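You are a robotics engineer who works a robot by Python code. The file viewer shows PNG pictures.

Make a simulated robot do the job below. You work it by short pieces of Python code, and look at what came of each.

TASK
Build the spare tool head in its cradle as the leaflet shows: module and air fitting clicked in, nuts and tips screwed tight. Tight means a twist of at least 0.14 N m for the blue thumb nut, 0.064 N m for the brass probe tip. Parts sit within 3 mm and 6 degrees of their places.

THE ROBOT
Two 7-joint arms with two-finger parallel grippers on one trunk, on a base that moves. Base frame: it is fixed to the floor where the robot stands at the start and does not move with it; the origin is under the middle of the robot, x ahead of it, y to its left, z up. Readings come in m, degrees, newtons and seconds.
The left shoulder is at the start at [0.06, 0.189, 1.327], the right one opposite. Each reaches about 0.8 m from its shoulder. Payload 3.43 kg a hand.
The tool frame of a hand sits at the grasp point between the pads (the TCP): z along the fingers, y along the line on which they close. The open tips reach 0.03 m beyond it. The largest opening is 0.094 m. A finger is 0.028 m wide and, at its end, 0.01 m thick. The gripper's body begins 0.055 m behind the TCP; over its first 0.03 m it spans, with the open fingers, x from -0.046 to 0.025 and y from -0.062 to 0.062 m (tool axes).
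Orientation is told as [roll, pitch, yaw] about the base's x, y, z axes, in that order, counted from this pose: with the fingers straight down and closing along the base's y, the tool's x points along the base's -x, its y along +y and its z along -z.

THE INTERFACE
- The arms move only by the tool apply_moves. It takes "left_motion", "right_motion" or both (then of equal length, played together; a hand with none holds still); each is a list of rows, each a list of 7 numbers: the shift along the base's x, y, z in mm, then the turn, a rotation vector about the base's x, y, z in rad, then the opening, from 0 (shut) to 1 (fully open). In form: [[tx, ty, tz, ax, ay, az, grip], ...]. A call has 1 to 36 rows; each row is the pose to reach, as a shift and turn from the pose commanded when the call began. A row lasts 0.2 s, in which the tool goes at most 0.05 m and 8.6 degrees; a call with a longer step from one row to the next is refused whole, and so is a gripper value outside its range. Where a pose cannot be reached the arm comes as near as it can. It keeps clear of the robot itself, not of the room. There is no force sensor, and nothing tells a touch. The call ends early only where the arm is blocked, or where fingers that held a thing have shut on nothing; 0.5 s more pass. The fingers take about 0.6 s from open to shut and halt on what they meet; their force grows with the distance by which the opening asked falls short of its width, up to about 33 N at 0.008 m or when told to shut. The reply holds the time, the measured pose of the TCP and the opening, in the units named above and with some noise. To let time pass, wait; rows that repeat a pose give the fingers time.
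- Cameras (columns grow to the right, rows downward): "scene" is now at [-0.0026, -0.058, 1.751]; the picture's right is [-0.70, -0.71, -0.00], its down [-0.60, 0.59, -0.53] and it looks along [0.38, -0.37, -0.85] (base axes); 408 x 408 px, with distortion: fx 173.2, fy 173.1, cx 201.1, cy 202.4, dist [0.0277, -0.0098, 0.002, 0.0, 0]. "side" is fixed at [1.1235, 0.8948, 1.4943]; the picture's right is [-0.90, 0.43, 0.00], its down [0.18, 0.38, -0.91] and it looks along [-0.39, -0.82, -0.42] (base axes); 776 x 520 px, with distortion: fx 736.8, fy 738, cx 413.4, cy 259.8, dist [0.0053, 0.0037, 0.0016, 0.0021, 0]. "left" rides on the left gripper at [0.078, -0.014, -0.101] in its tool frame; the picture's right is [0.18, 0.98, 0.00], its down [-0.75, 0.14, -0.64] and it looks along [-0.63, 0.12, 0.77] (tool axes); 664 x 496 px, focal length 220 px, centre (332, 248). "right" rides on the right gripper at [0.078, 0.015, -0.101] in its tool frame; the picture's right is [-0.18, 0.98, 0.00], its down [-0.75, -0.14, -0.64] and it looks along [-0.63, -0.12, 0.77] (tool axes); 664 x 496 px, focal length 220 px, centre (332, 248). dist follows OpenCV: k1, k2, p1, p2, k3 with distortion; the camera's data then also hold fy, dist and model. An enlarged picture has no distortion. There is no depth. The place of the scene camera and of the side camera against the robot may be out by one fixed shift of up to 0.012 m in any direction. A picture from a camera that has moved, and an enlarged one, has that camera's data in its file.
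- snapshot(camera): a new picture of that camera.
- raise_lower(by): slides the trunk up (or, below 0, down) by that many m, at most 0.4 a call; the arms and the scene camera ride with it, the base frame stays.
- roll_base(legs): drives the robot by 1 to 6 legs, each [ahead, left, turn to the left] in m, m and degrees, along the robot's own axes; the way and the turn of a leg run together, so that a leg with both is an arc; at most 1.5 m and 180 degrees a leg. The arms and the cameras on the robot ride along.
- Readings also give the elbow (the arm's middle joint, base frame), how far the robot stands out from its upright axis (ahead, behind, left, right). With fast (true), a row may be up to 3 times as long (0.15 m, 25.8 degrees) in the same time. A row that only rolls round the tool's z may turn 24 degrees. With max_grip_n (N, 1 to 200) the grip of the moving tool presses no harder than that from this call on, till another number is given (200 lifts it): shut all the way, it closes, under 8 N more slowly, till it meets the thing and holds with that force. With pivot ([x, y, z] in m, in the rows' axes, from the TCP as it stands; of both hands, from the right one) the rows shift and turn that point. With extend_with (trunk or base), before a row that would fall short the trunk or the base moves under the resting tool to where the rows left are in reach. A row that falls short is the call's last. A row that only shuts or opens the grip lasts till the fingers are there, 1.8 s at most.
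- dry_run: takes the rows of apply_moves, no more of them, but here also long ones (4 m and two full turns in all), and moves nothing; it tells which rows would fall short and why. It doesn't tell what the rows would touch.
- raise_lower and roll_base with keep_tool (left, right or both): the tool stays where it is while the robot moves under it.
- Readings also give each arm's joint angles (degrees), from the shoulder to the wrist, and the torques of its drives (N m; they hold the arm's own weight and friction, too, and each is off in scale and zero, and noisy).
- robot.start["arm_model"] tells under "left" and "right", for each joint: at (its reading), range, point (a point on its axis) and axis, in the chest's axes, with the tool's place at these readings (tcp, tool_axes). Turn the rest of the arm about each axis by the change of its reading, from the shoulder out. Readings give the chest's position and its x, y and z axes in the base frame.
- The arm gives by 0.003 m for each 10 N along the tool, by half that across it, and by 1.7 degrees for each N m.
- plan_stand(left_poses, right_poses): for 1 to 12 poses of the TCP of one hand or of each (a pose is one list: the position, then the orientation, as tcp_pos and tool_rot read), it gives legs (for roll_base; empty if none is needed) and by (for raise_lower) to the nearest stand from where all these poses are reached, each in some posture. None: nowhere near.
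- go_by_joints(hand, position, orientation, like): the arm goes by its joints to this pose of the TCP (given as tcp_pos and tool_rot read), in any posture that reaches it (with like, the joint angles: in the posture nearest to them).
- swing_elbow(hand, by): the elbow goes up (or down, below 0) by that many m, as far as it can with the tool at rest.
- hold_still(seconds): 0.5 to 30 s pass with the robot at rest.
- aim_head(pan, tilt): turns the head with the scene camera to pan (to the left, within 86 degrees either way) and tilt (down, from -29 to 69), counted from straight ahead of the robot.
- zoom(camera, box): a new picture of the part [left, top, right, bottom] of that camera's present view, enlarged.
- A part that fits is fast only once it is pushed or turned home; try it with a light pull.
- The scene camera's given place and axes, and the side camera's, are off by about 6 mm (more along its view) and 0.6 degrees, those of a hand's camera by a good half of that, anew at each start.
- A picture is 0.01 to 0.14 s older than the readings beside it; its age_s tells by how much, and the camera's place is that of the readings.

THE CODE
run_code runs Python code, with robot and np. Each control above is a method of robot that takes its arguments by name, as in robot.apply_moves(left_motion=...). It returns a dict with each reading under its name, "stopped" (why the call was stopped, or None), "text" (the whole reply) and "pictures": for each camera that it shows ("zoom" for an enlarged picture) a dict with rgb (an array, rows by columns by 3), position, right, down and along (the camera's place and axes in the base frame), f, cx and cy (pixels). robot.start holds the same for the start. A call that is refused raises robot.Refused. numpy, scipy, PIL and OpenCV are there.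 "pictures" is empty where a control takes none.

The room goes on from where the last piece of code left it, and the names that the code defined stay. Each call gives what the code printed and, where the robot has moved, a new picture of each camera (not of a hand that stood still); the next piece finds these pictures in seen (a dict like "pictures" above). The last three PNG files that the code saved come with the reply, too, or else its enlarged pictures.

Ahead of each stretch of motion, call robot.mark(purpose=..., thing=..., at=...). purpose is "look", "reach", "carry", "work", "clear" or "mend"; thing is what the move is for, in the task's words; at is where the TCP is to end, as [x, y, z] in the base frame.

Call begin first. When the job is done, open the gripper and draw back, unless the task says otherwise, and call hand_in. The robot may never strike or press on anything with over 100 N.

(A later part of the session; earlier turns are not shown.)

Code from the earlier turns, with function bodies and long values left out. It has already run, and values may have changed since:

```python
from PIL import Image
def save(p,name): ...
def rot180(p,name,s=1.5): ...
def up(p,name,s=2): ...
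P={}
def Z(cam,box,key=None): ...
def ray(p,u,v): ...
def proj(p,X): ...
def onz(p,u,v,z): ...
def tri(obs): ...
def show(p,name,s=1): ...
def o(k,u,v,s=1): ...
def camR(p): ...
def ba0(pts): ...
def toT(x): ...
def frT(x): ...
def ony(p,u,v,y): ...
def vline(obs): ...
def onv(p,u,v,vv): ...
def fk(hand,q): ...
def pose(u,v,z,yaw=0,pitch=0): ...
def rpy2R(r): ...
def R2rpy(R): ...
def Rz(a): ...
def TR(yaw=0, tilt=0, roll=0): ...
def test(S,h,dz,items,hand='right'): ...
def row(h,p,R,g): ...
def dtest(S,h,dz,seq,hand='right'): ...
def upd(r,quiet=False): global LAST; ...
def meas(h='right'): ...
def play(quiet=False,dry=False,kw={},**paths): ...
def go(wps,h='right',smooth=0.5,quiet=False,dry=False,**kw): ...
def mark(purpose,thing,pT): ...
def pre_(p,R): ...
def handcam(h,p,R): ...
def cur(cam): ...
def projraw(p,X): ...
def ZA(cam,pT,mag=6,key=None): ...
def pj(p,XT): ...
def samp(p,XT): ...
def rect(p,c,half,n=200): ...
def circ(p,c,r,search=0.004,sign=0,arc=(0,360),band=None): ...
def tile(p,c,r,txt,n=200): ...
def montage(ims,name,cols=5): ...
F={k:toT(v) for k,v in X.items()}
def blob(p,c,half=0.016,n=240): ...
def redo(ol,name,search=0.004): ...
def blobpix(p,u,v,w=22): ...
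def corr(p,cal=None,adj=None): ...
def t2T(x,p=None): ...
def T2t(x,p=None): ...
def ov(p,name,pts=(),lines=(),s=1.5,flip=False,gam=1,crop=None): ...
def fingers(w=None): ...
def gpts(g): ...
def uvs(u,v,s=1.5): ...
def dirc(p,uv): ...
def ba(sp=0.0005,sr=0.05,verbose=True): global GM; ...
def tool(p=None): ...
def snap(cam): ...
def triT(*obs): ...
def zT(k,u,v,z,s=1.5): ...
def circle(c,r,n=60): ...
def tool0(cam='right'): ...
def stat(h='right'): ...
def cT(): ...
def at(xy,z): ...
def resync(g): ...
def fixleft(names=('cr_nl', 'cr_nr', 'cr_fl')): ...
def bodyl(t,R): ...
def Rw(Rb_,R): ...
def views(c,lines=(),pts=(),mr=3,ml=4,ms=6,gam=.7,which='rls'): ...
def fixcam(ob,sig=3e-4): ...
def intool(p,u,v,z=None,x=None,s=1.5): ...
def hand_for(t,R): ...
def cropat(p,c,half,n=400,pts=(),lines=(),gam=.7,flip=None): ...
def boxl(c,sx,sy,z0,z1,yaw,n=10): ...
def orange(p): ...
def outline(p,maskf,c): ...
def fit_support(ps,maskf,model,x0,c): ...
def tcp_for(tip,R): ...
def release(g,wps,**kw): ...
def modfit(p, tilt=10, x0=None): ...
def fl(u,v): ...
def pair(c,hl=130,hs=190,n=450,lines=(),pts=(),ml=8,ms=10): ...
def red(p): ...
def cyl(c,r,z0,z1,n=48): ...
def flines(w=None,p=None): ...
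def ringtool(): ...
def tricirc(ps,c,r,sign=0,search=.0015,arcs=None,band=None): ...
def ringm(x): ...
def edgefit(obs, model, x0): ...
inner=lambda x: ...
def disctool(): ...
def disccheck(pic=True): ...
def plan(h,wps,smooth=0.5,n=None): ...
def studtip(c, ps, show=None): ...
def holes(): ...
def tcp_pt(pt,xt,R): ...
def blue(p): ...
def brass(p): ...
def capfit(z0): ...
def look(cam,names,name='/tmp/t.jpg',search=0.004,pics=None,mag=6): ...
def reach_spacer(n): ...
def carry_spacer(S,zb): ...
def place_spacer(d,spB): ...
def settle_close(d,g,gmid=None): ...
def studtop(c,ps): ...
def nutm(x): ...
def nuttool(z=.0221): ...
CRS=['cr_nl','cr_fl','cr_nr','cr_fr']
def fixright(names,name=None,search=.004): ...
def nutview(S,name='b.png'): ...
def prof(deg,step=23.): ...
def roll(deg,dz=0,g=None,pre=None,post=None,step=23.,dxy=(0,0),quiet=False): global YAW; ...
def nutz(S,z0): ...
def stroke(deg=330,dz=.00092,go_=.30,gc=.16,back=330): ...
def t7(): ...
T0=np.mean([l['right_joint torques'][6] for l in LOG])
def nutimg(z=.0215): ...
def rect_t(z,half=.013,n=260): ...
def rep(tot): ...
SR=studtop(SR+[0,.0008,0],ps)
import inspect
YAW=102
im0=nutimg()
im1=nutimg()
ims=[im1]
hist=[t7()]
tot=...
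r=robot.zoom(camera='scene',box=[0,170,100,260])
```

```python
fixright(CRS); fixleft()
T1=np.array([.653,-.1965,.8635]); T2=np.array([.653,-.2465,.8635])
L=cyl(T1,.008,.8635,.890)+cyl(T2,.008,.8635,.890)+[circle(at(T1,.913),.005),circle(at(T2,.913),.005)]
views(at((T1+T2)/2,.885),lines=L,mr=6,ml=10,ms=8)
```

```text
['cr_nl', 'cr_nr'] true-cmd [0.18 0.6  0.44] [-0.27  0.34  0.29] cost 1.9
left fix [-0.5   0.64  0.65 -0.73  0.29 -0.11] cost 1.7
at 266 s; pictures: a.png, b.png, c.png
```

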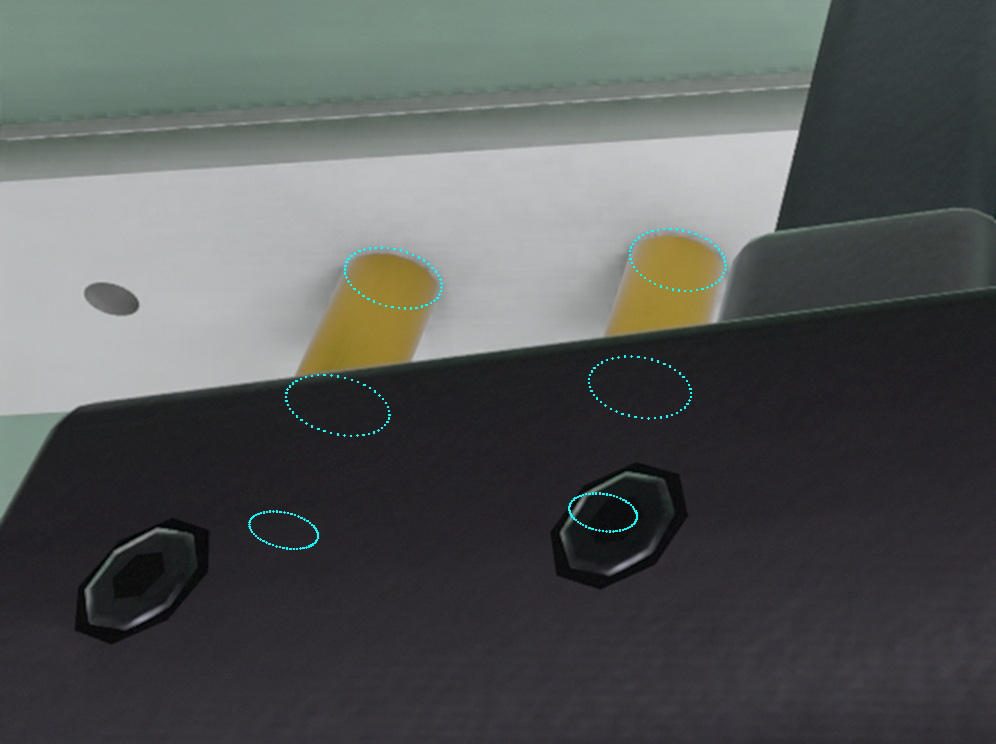

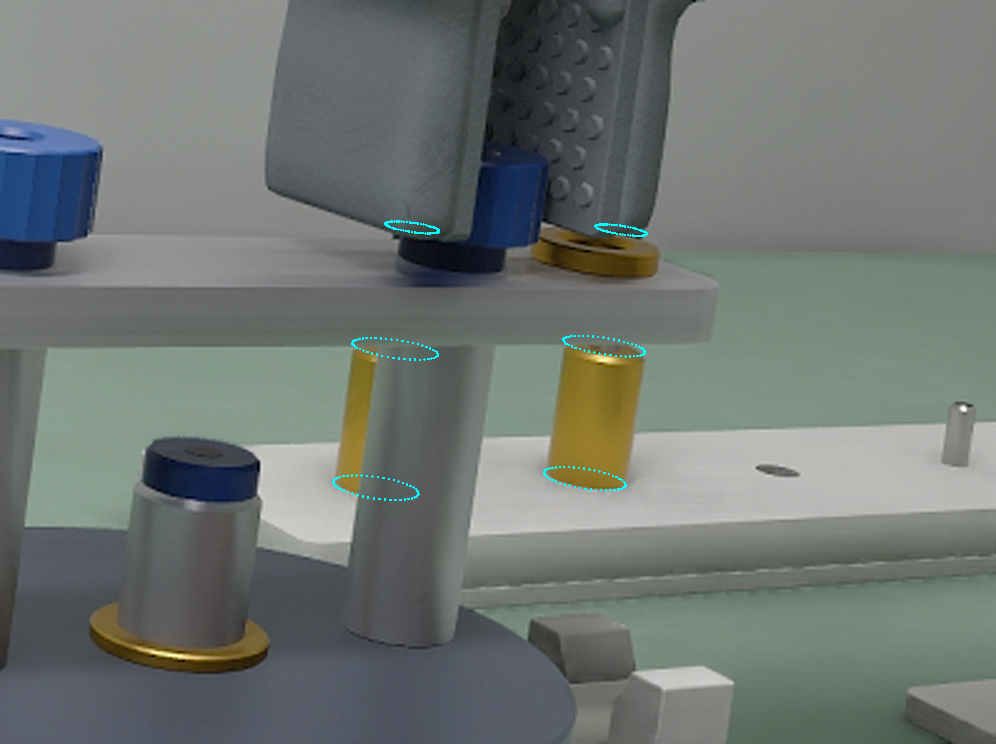

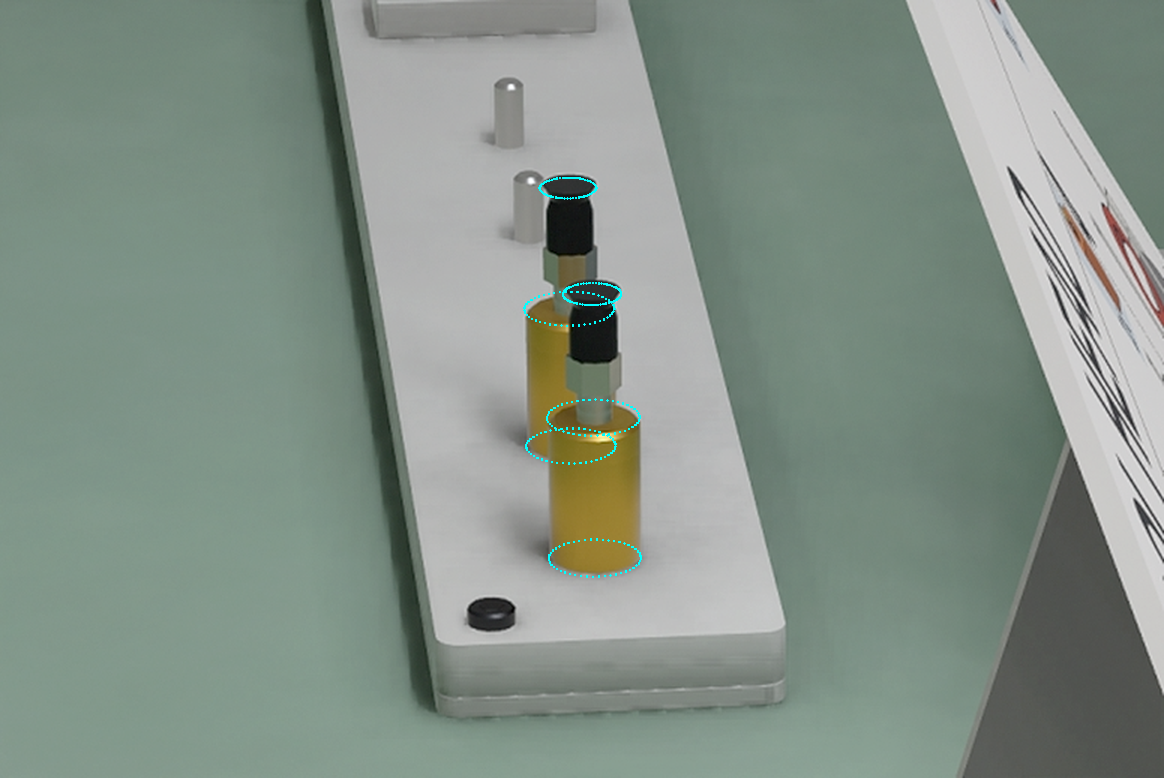

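```python
T1=np.array([.6529,-.1968,.8635]); T2=np.array([.6529,-.2468,.8635])
w=[(at(cT(),1.008),TR(25,0),None),(at((cT()+T1)/2,1.0),TR(90,0),None),(at(T1,.962),TR(150,0),None),(at(T1,.910),TR(180,0),None,.06)]
print(YAW); pl=plan('right',w); print(len(pl))
print(robot.dry_run(right_motion=[row('right',*x) for x in pl])['text'])
```

```text
5
25
every row is in reach
at 266 s; pictures: scene, side
```

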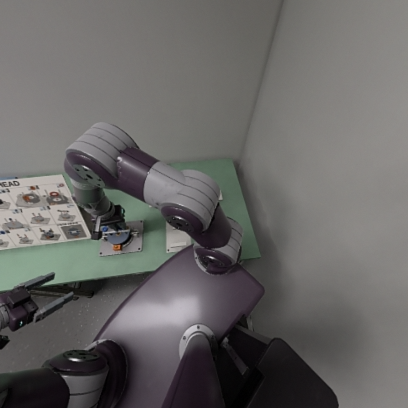

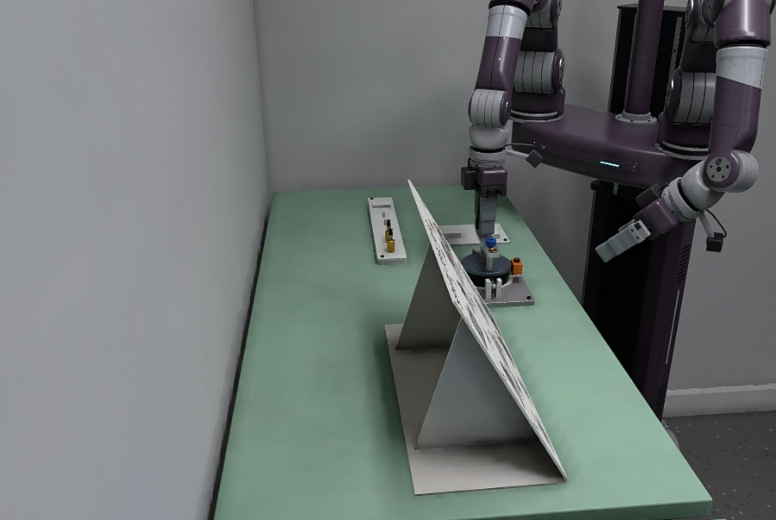

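```python
for x in pl: print((toT(x[0])*1000).round(0),end=' ')
print()
mark('reach','brass probe tip',at(T1,.907))
release(.33,w); YAW=180
print([k for k in F if k.startswith('r')])
L=cyl(T1,.008,.8635,.8895)+[circle(at(T1,.9132),.005)]
fixleft()
views(at(T1,.89),lines=L+flines(),mr=4,ml=10,ms=8)
```

```text
[483. -77. 984.] [483. -77. 990.] [484. -77. 999.] [ 488.  -80. 1005.] [ 496.  -86. 1007.] [ 507.  -93. 1006.] [ 517. -101. 1005.] [ 528. -108. 1004.] [ 538. -115. 1003.] [ 548. -123. 1002.] [ 559. -130. 1001.] [ 570. -138.  998.] [ 581. -146.  994.] [ 592. -154.  989.] [ 603. -162.  984.] [ 614. -170.  979.] [ 626. -178.  974.] [ 637. -186.  969.] [ 647. -192.  963.] [ 652. -196.  954.] [ 653. -197.  943.] [ 653. -197.  931.] [ 653. -197.  920.] [ 653. -197.  913.] [ 653. -197.  910.] 
t 272.2 cmd [ 652.9 -196.8  910. ] read-cmd [ 0.9  3.3 -0.3] [-0.1  0.1  0.1] cam-cmd [ 1.69  1.78 -0.47] [-0.09  0.04 -0.01] w 0.0307 
   q [4.3, 38.8, 32.1, 80.3, 0.1, 28.8, -146.6] tau [-0.19, -14.08, -13.03, -2.7, 0.03, -0.12, -0.07] chest z 1.1925
['rack_l', 'rack_r', 'ring']
left fix [-0.59  0.64  0.57 -0.84  0.42 -0.19] cost 2.1
at 272 s; pictures: scene, right, side, a.png, b.png, c.png
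```

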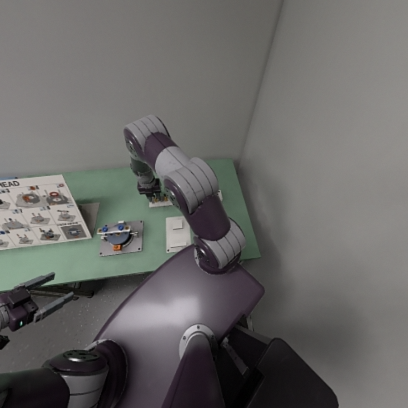

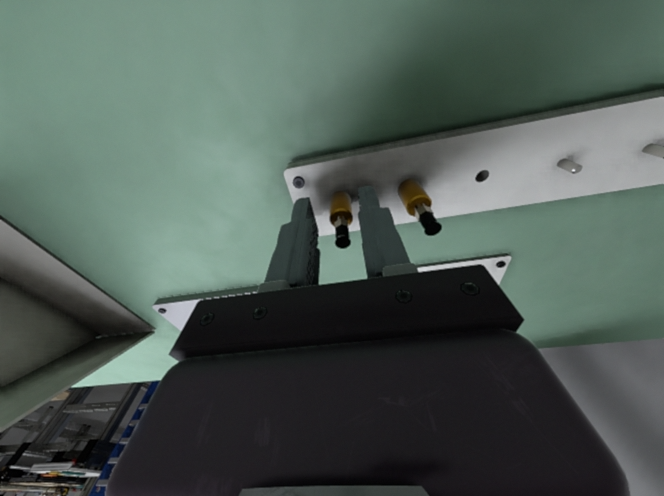

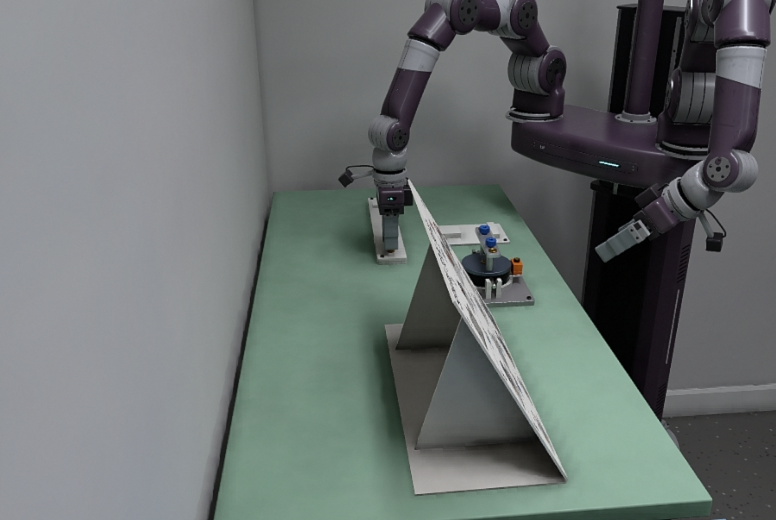

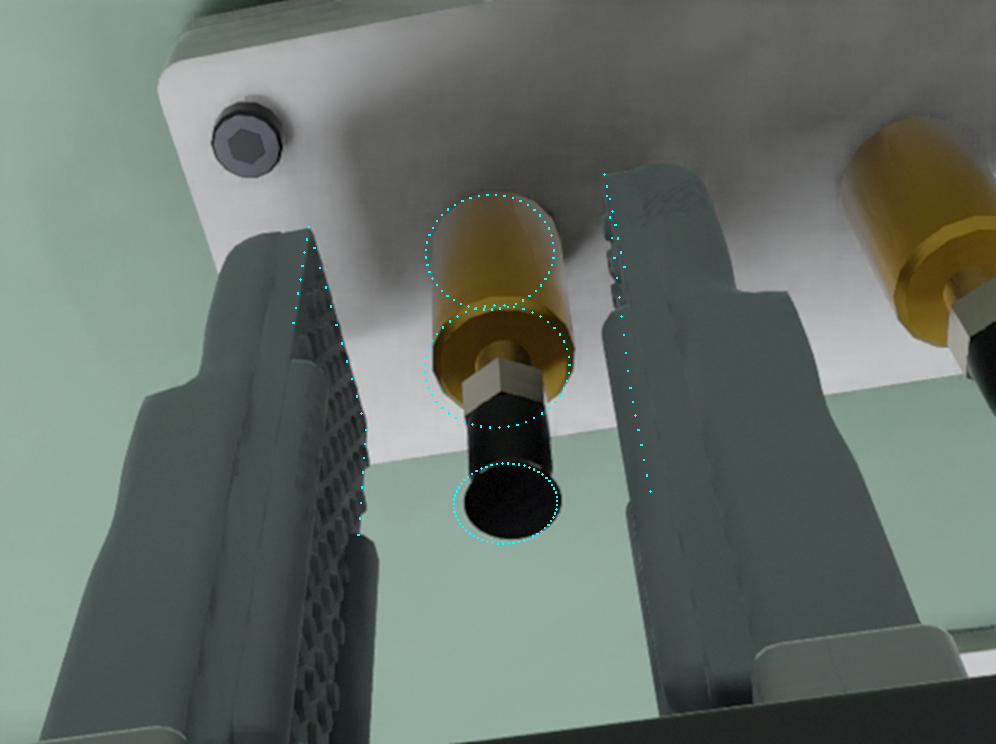

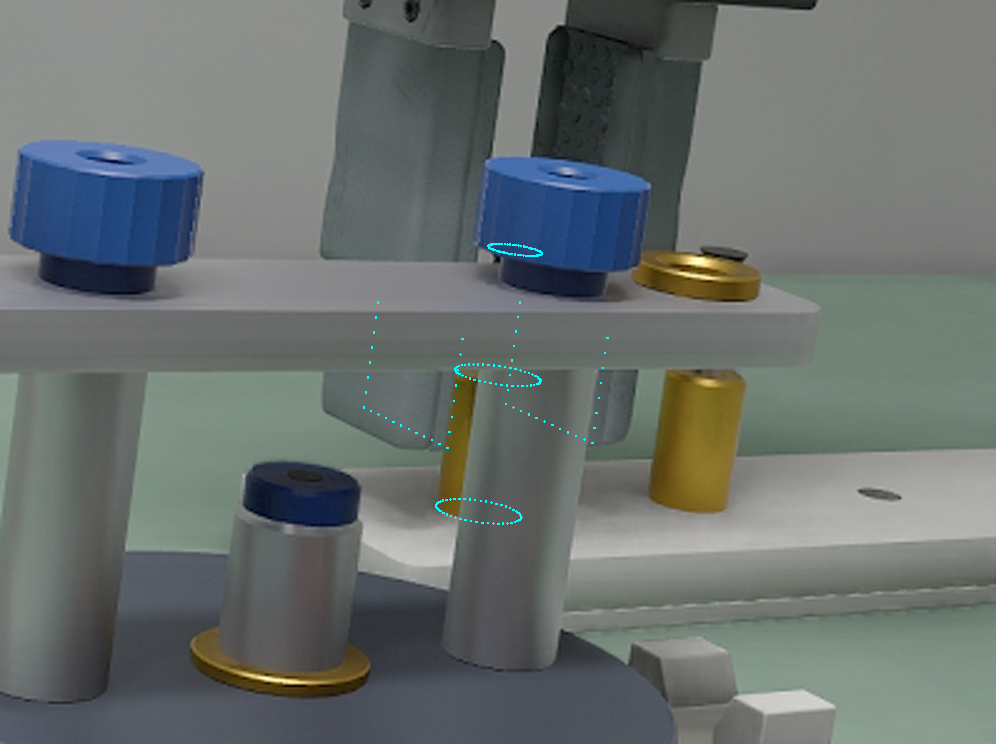

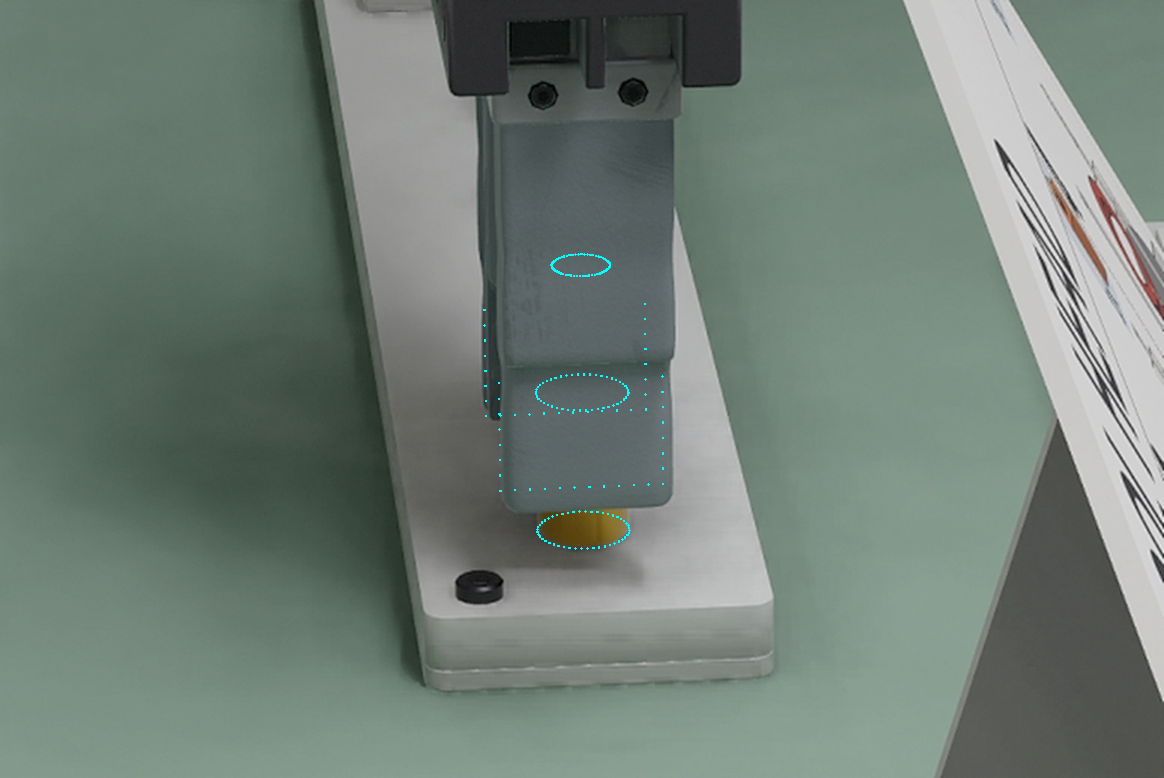

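```python
fixright(['rack_l'])
p=corr(P['r'])
for (u,v),z in (((513,500),.9132),((503.5,361),.8890)):
    x=toT(onz(p,*uvs(u,v,1.5),z)); print(x*1000,T2t(x)*1000)
print(tool()[0]*1000)
BL=np.array([.4840,.0072,.9485]); BR=np.array([.4829,-.0976,.9485])
def blines(B): return [circle(B,.0082,40),circle(B,.0050,24),circle(at(B,.946),.0082,40)]
montage(pair(BL,70,70,500,lines=blines(BL),ml=10,ms=12)+pair(BR,70,70,500,lines=blines(BR),ml=10,ms=12),'a.png',2)
```

```text
['rack_l'] true-cmd [1.09 3.25 0.11] [-0.06  0.05 -0.02] cost 1.3
[ 652.2529 -196.0759  913.2   ] [-1.7392  2.5334 -3.0856]
[ 652.4637 -196.1028  889.    ] [-1.5072  2.5339 21.1143]
[ 653.9901 -193.5463  910.1102]
at 272 s; pictures: a.png
```

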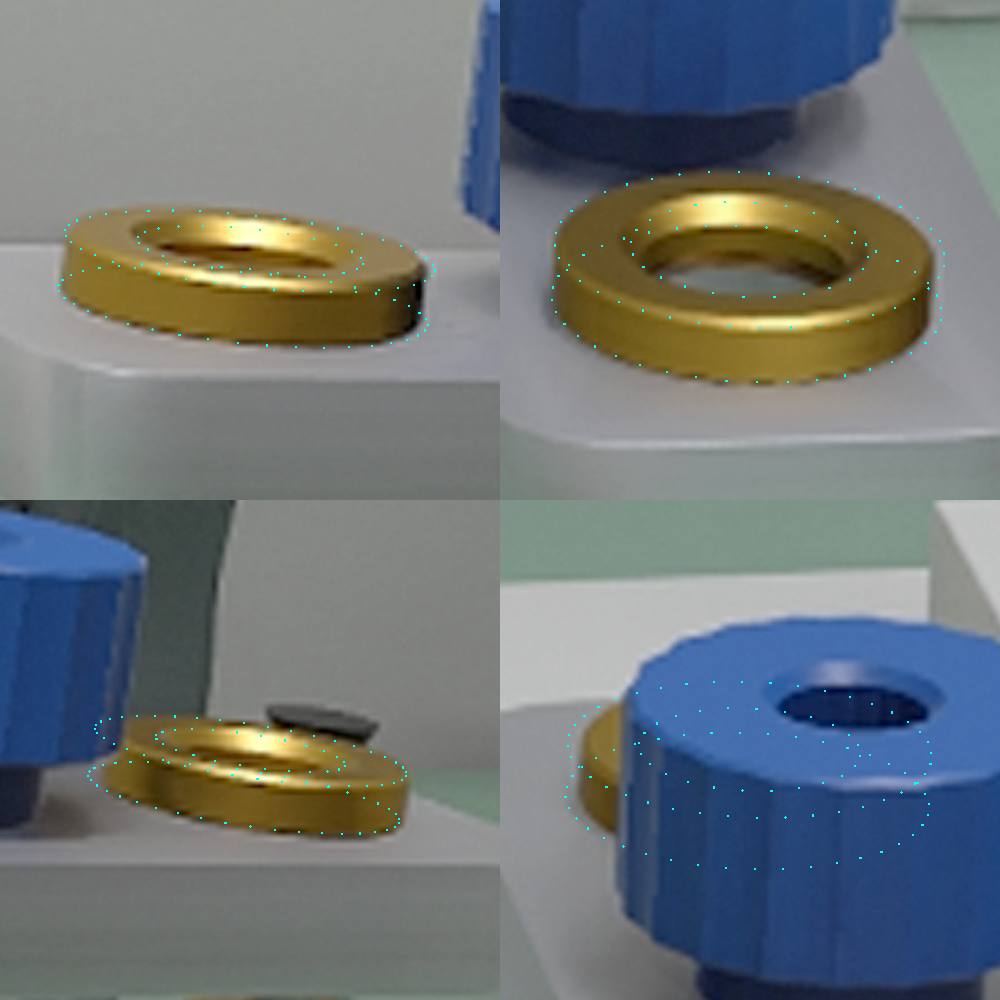

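```python
BL=np.array([.4842,.0074,.9485]); BR=np.array([.4824,-.0981,.9485])
settle_close(np.array([-.0014,-.0021,-.0027]),.11)
fixright(['rack_l']); fixleft()
L=[t2T(circle([0,0,z],r,36)) for z,r in ((.0435,.008),(.0175,.008),(-.0062,.0047))]
views(at(T1,.89),lines=L+flines(),mr=5,ml=10,ms=8)
```

```text
t 273.6 cmd [ 651.5 -198.9  907.3] read-cmd [ 0.1  1.  -1.4] [ 0.   0.1 -0.1] cam-cmd [-0.22  1.08 -0.21] [-0.12  0.02 -0.09] w 0.0146 
   q [4.5, 38.5, 32.7, 80.9, 0.1, 27.9, -146.7] tau [-0.04, -13.26, -13.77, -3.14, -0.14, 0.06, -0.02] chest z 1.1925
['rack_l'] true-cmd [-0.4   1.88  0.06] [-0.11  0.02 -0.09] cost 0.4
left fix [-0.52  0.59  0.63 -0.82  0.28  0.11] cost 1.9
at 274 s; pictures: scene, right, side, a.png, b.png, c.png
```

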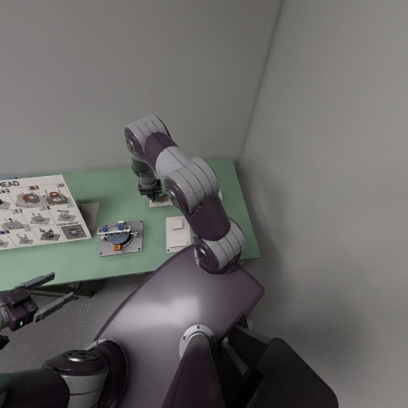

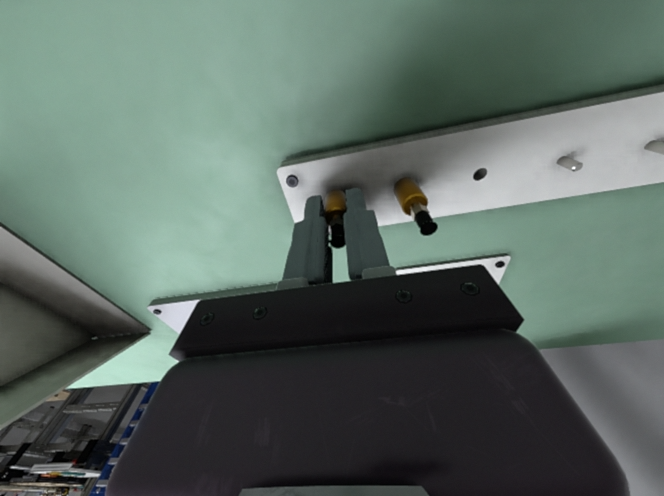

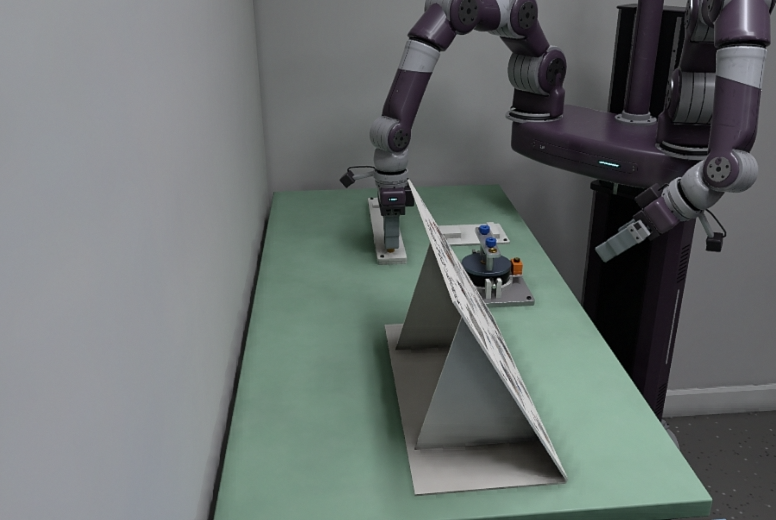

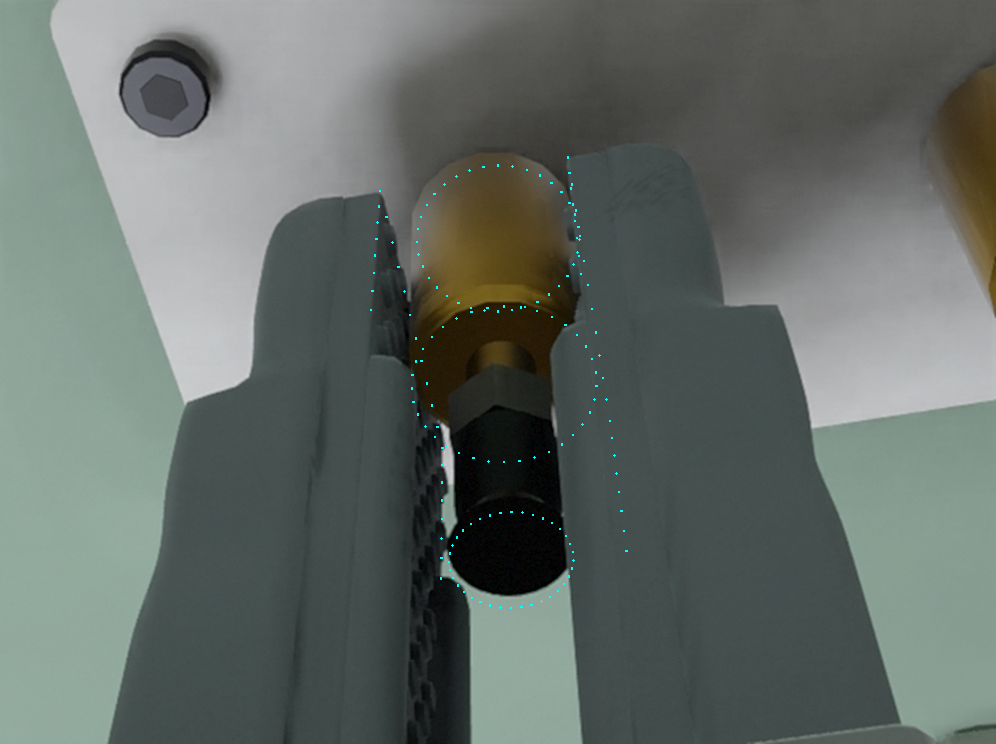

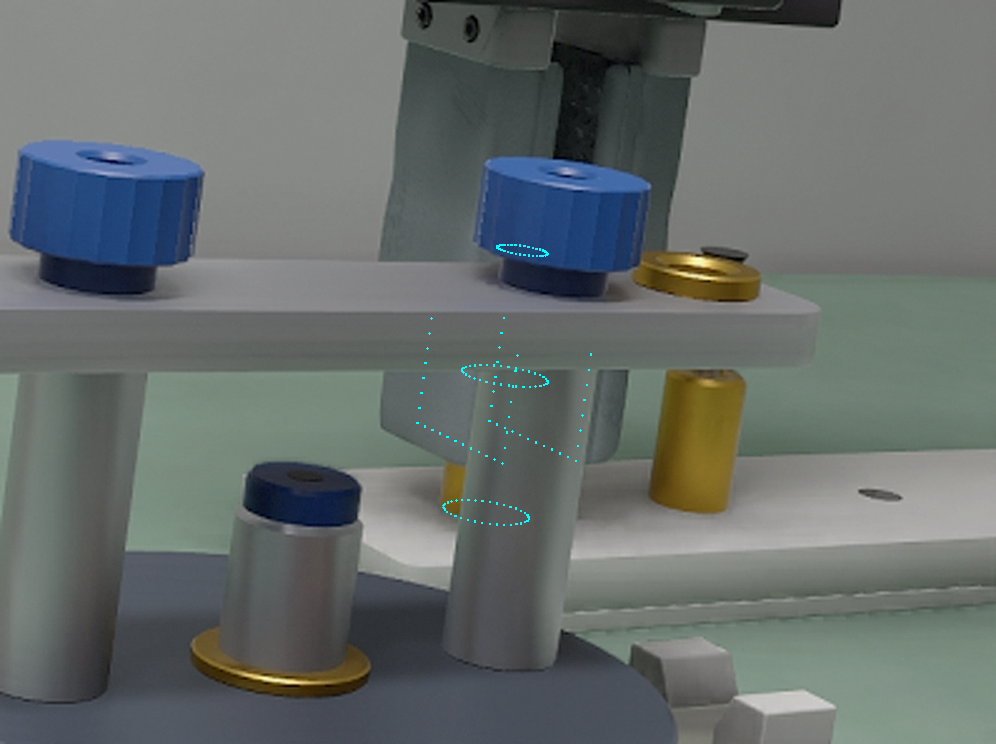

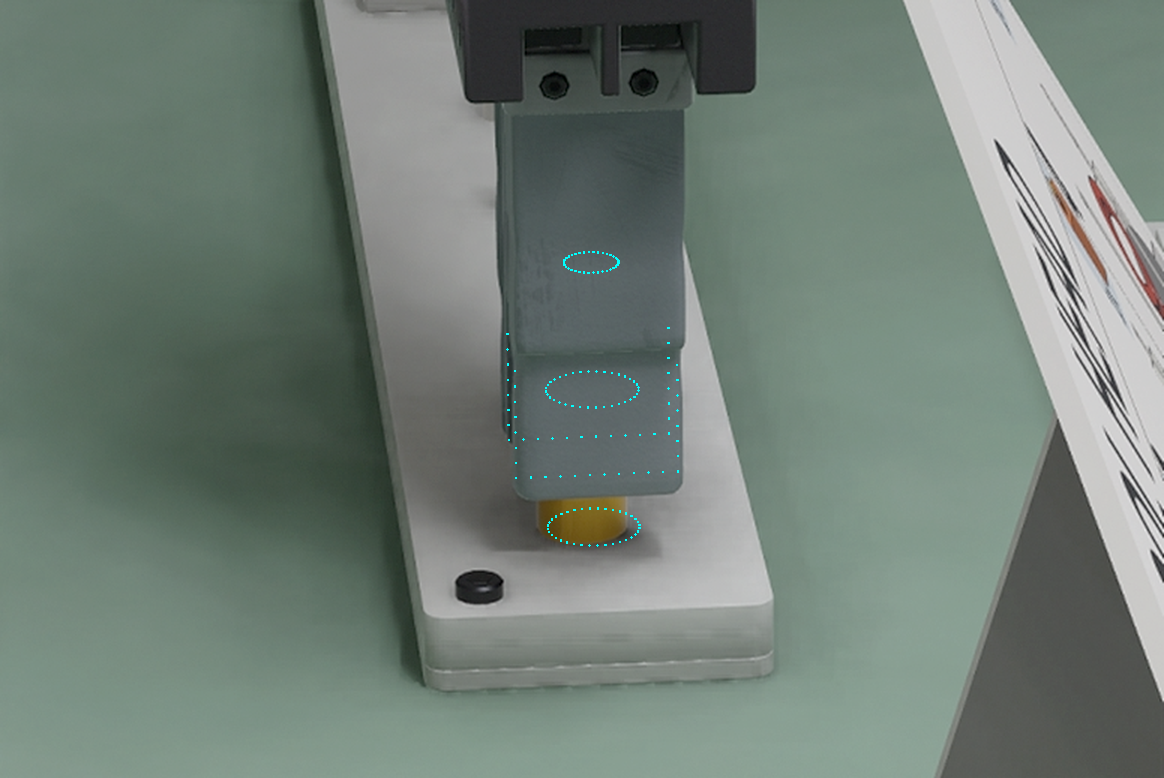

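```python
Rg=TR(226,0); xt=np.array([.0013,0,.0438])
tg=tcp_pt(at(BL,.9485+.017),xt,Rg)+[0,-.0015,0]
p0=cT()
w=[(p0+[.0003,0,.022],None,None,.04),(at(p0+(tg-p0)*.15,.99),TR(190,0),None),(at(p0+(tg-p0)*.7,1.033),TR(215,0),None),(at(tg,1.03),Rg,None),(tg,Rg,None,.04)]
pl=plan('right',w)
for x in pl: print((toT(x[0])*1000).round(0),end=' ')
d=robot.dry_run(right_motion=[row('right',*x) for x in pl])['text']; print(d)
if 'every row' in d:
    mark('carry','brass probe tip',at(BL,.996)); go(w); YAW=226
    fixright(CRS); fixleft()
    L=[t2T(circle([xt[0],0,z],r,36)) for z,r in ((.0438,.008),)]+blines(BL)
    views(at(BL,.957),lines=L,mr=4,ml=7,ms=10)
```

```text
[ 652. -199.  909.] [ 652. -199.  913.] [ 652. -199.  921.] [ 648. -195.  935.] [ 639. -184.  957.] [ 623. -165.  982.] [ 603. -140. 1000.] [ 580. -112. 1012.] [ 556.  -84. 1022.] [ 533.  -55. 1029.] [ 509.  -26. 1031.] [ 492.   -5. 1028.] [ 484.    4. 1022.] [ 483.    5. 1015.] [ 483.    5. 1011.] [ 483.    5. 1009.] every row is in reach
t 277.1 cmd [ 483.3    5.  1009.3] read-cmd [-0.7  0.2  0.2] [0.1 0.  0.1] cam-cmd [-0.64 -0.85  0.75] [0.1  0.03 0.05] w 0.0146 
   q [-29.3, 35.7, 22.9, 74.7, 0.1, 46.5, -158.9] tau [-0.62, -14.3, -14.67, -4.05, -0.07, -0.14, 0.04] chest z 1.1927
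['cr_nl', 'cr_fl', 'cr_fr'] true-cmd [ 0.38 -0.03 -0.07] [ 0.1  -0.03 -0.01] cost 1.4
left fix [-0.49  0.59  0.59 -0.84  0.23 -0.01] cost 1.7
at 277 s; pictures: scene, right, side, a.png, b.png, c.png
```

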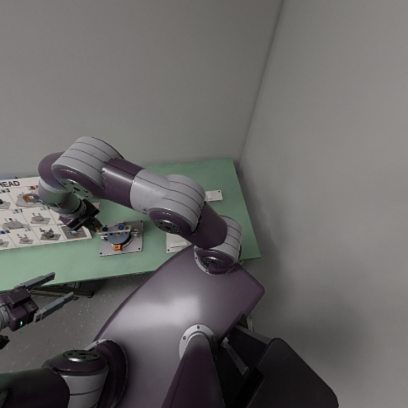

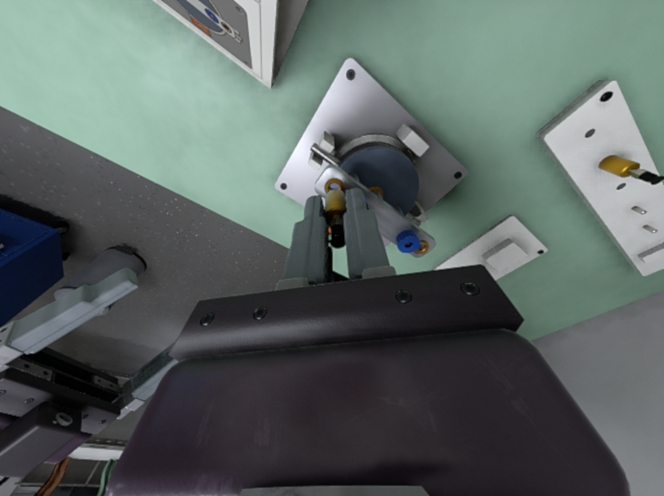

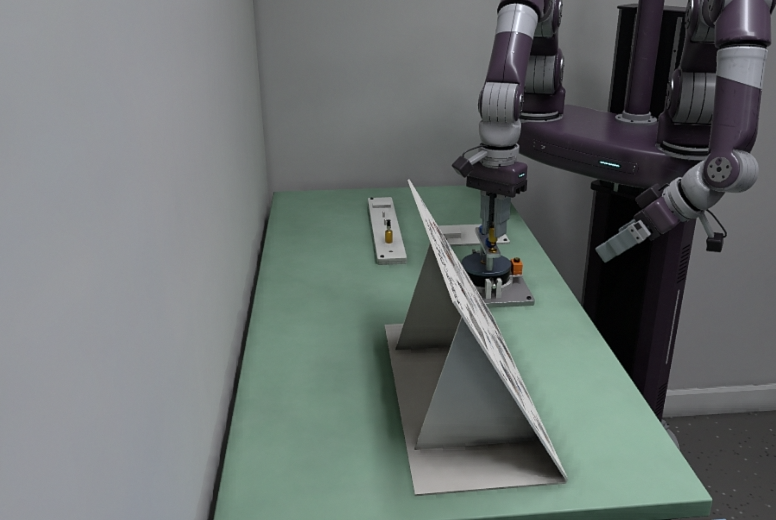

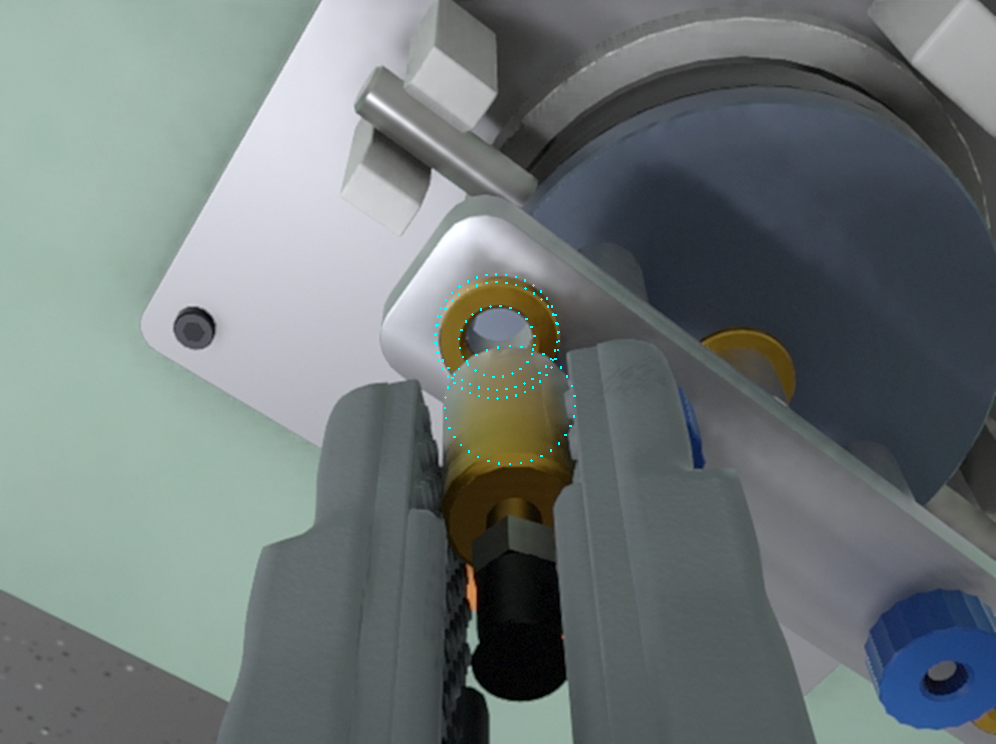

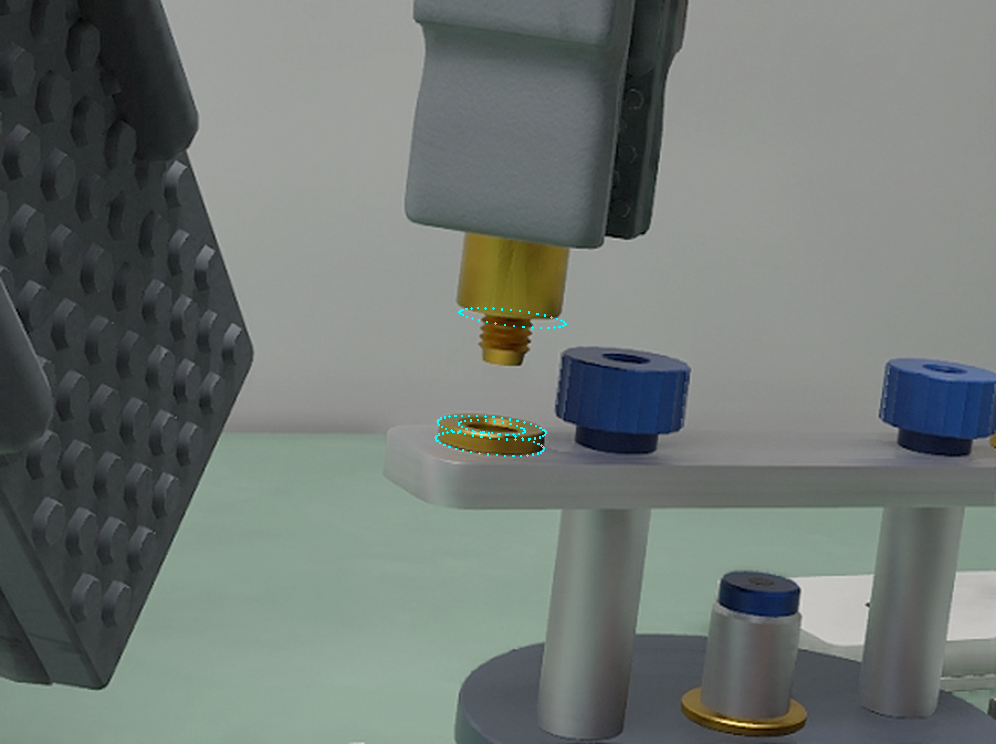

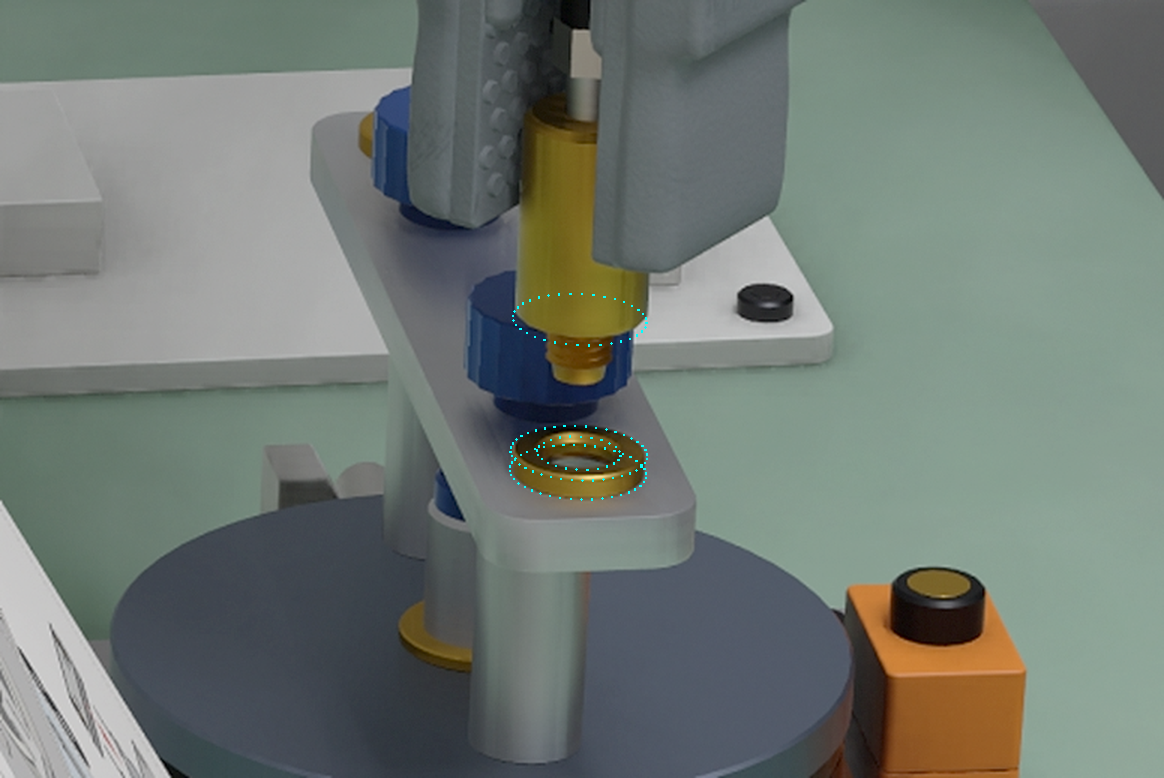

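```python
e=triT(('l',*fl(502,361)),('s',578,376,1.5)); bb=triT(('l',*fl(510,311)),('s',581,312,1.5)); b=triT(('l',*fl(492,427)),('s',579,452,1.5))
print((e-b)*1000,(bb-b)*1000); eT=T2t(e); bT=T2t(bb); print(eT*1000,bT*1000)
montage(pair(at(BL,.960),110,130,500,ml=12,ms=12,pts=[e,bb,b]),'a.png',2)
```

```text
[484.64   6.7  958.48] [0.11, 0.11]
[484.58   6.32 966.44] [0.11, 0.11]
[484.13   7.21 948.49] [0.07, 0.07]
[ 0.5069 -0.5109  9.9895] [ 0.4466 -0.8929 17.9504]
[ 1.8574 -0.4863 50.7502] [ 1.5535 -0.2716 42.7886]
at 277 s; pictures: a.png
```

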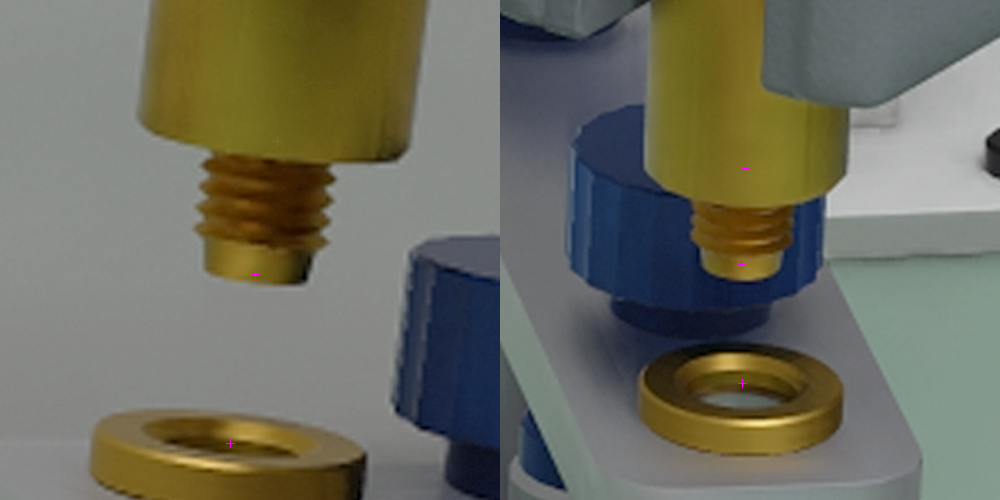

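```python
BL=np.array([.48415,.0073,.9485]); bT=np.array([.0016,-.0003,.0428])
p0=cT()
go([(p0+[-.0004,.0006,-.007],None,None,.025),(p0+[-.0004,.0006,-.0115],None,None,.01)])
def tipview(B,name='a.png',z=.957):
    montage(pair(at(B,z),110,130,500,ml=12,ms=12,pts=[t2T(bT),B],lines=[np.linspace(at(B,.9485),at(B,.9685),11)]),name,2)
fixright(CRS); fixleft(); print((t2T(bT)-BL)*1000); tipview(BL)
```

```text
t 278.6 cmd [482.9   5.6 997.8] read-cmd [0.5 0.1 0. ] [0.1 0.  0.1] cam-cmd [ 0.04 -0.59  0.44] [ 0.16 -0.12 -0.02] w 0.0146 
   q [-29.4, 36.9, 23.3, 74.2, 0.1, 45.4, -158.8] tau [-0.32, -14.34, -14.79, -4.07, -0.05, -0.05, 0.02] chest z 1.1927
['cr_nl', 'cr_fl', 'cr_fr'] true-cmd [0.46 0.37 0.8 ] [ 0.19 -0.12 -0.03] cost 0.6
left fix [-0.59  0.63  0.6  -0.73  0.28  0.04] cost 1.9
[0.1925 0.1337 7.3044]
at 279 s; pictures: scene, right, side, a.png
```

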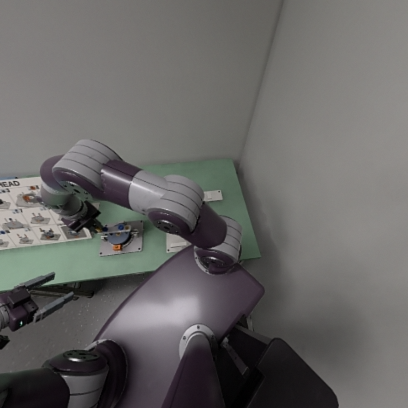

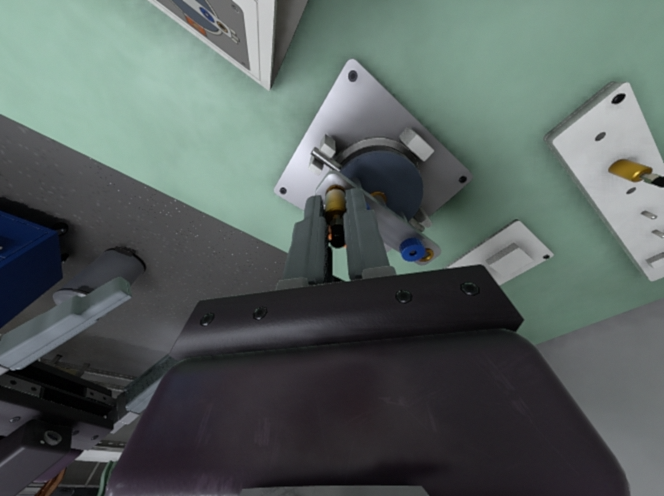

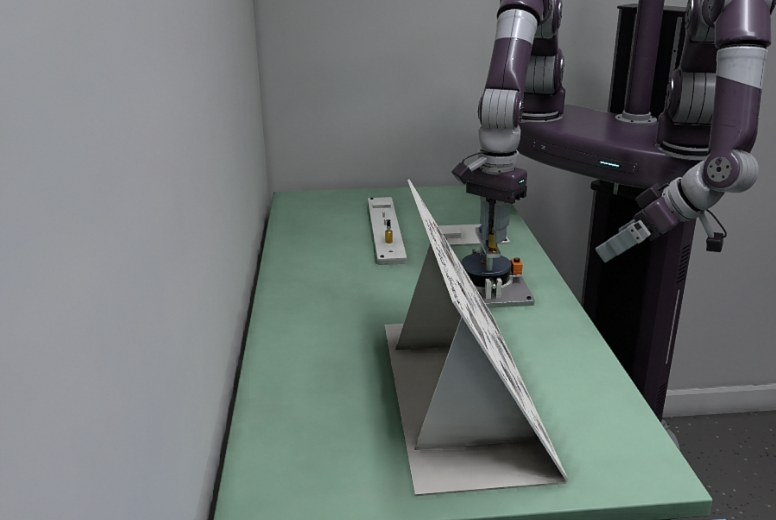

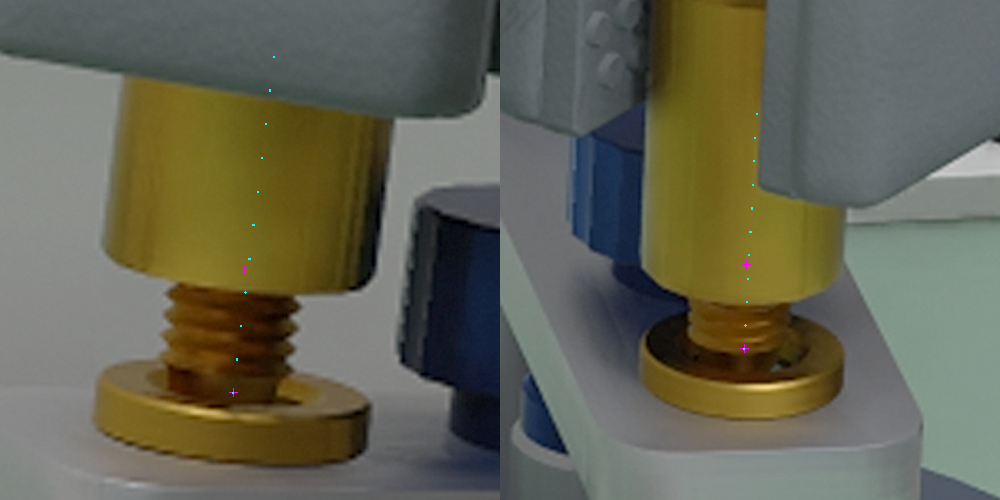

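```python
go([(cT()+[-.0002,-.0002,-.0032],None,None,.006)])
fixright(CRS); fixleft(); print((t2T(bT)-BL)*1000); tipview(BL)
```

```text
t 279.9 cmd [482.7   5.4 994.6] read-cmd [ 0.  -0.1  0.1] [0.  0.  0.1] cam-cmd [-0.09  0.03  0.5 ] [-0.07 -0.13  0.06] w 0.0146 
   q [-29.5, 37.3, 23.4, 74.0, -0.1, 45.2, -158.6] tau [0.09, -12.97, -14.49, -4.42, -0.01, -0.5, -0.05] chest z 1.1918
['cr_nl', 'cr_fl', 'cr_fr'] true-cmd [0.12 0.49 0.8 ] [-0.02 -0.12 -0.04] cost 1.1
left fix [-0.52  0.64  0.62 -0.78  0.32 -0.09] cost 1.8
[-0.3536 -0.1047  4.0981]
at 280 s; pictures: scene, right, side, a.png
```

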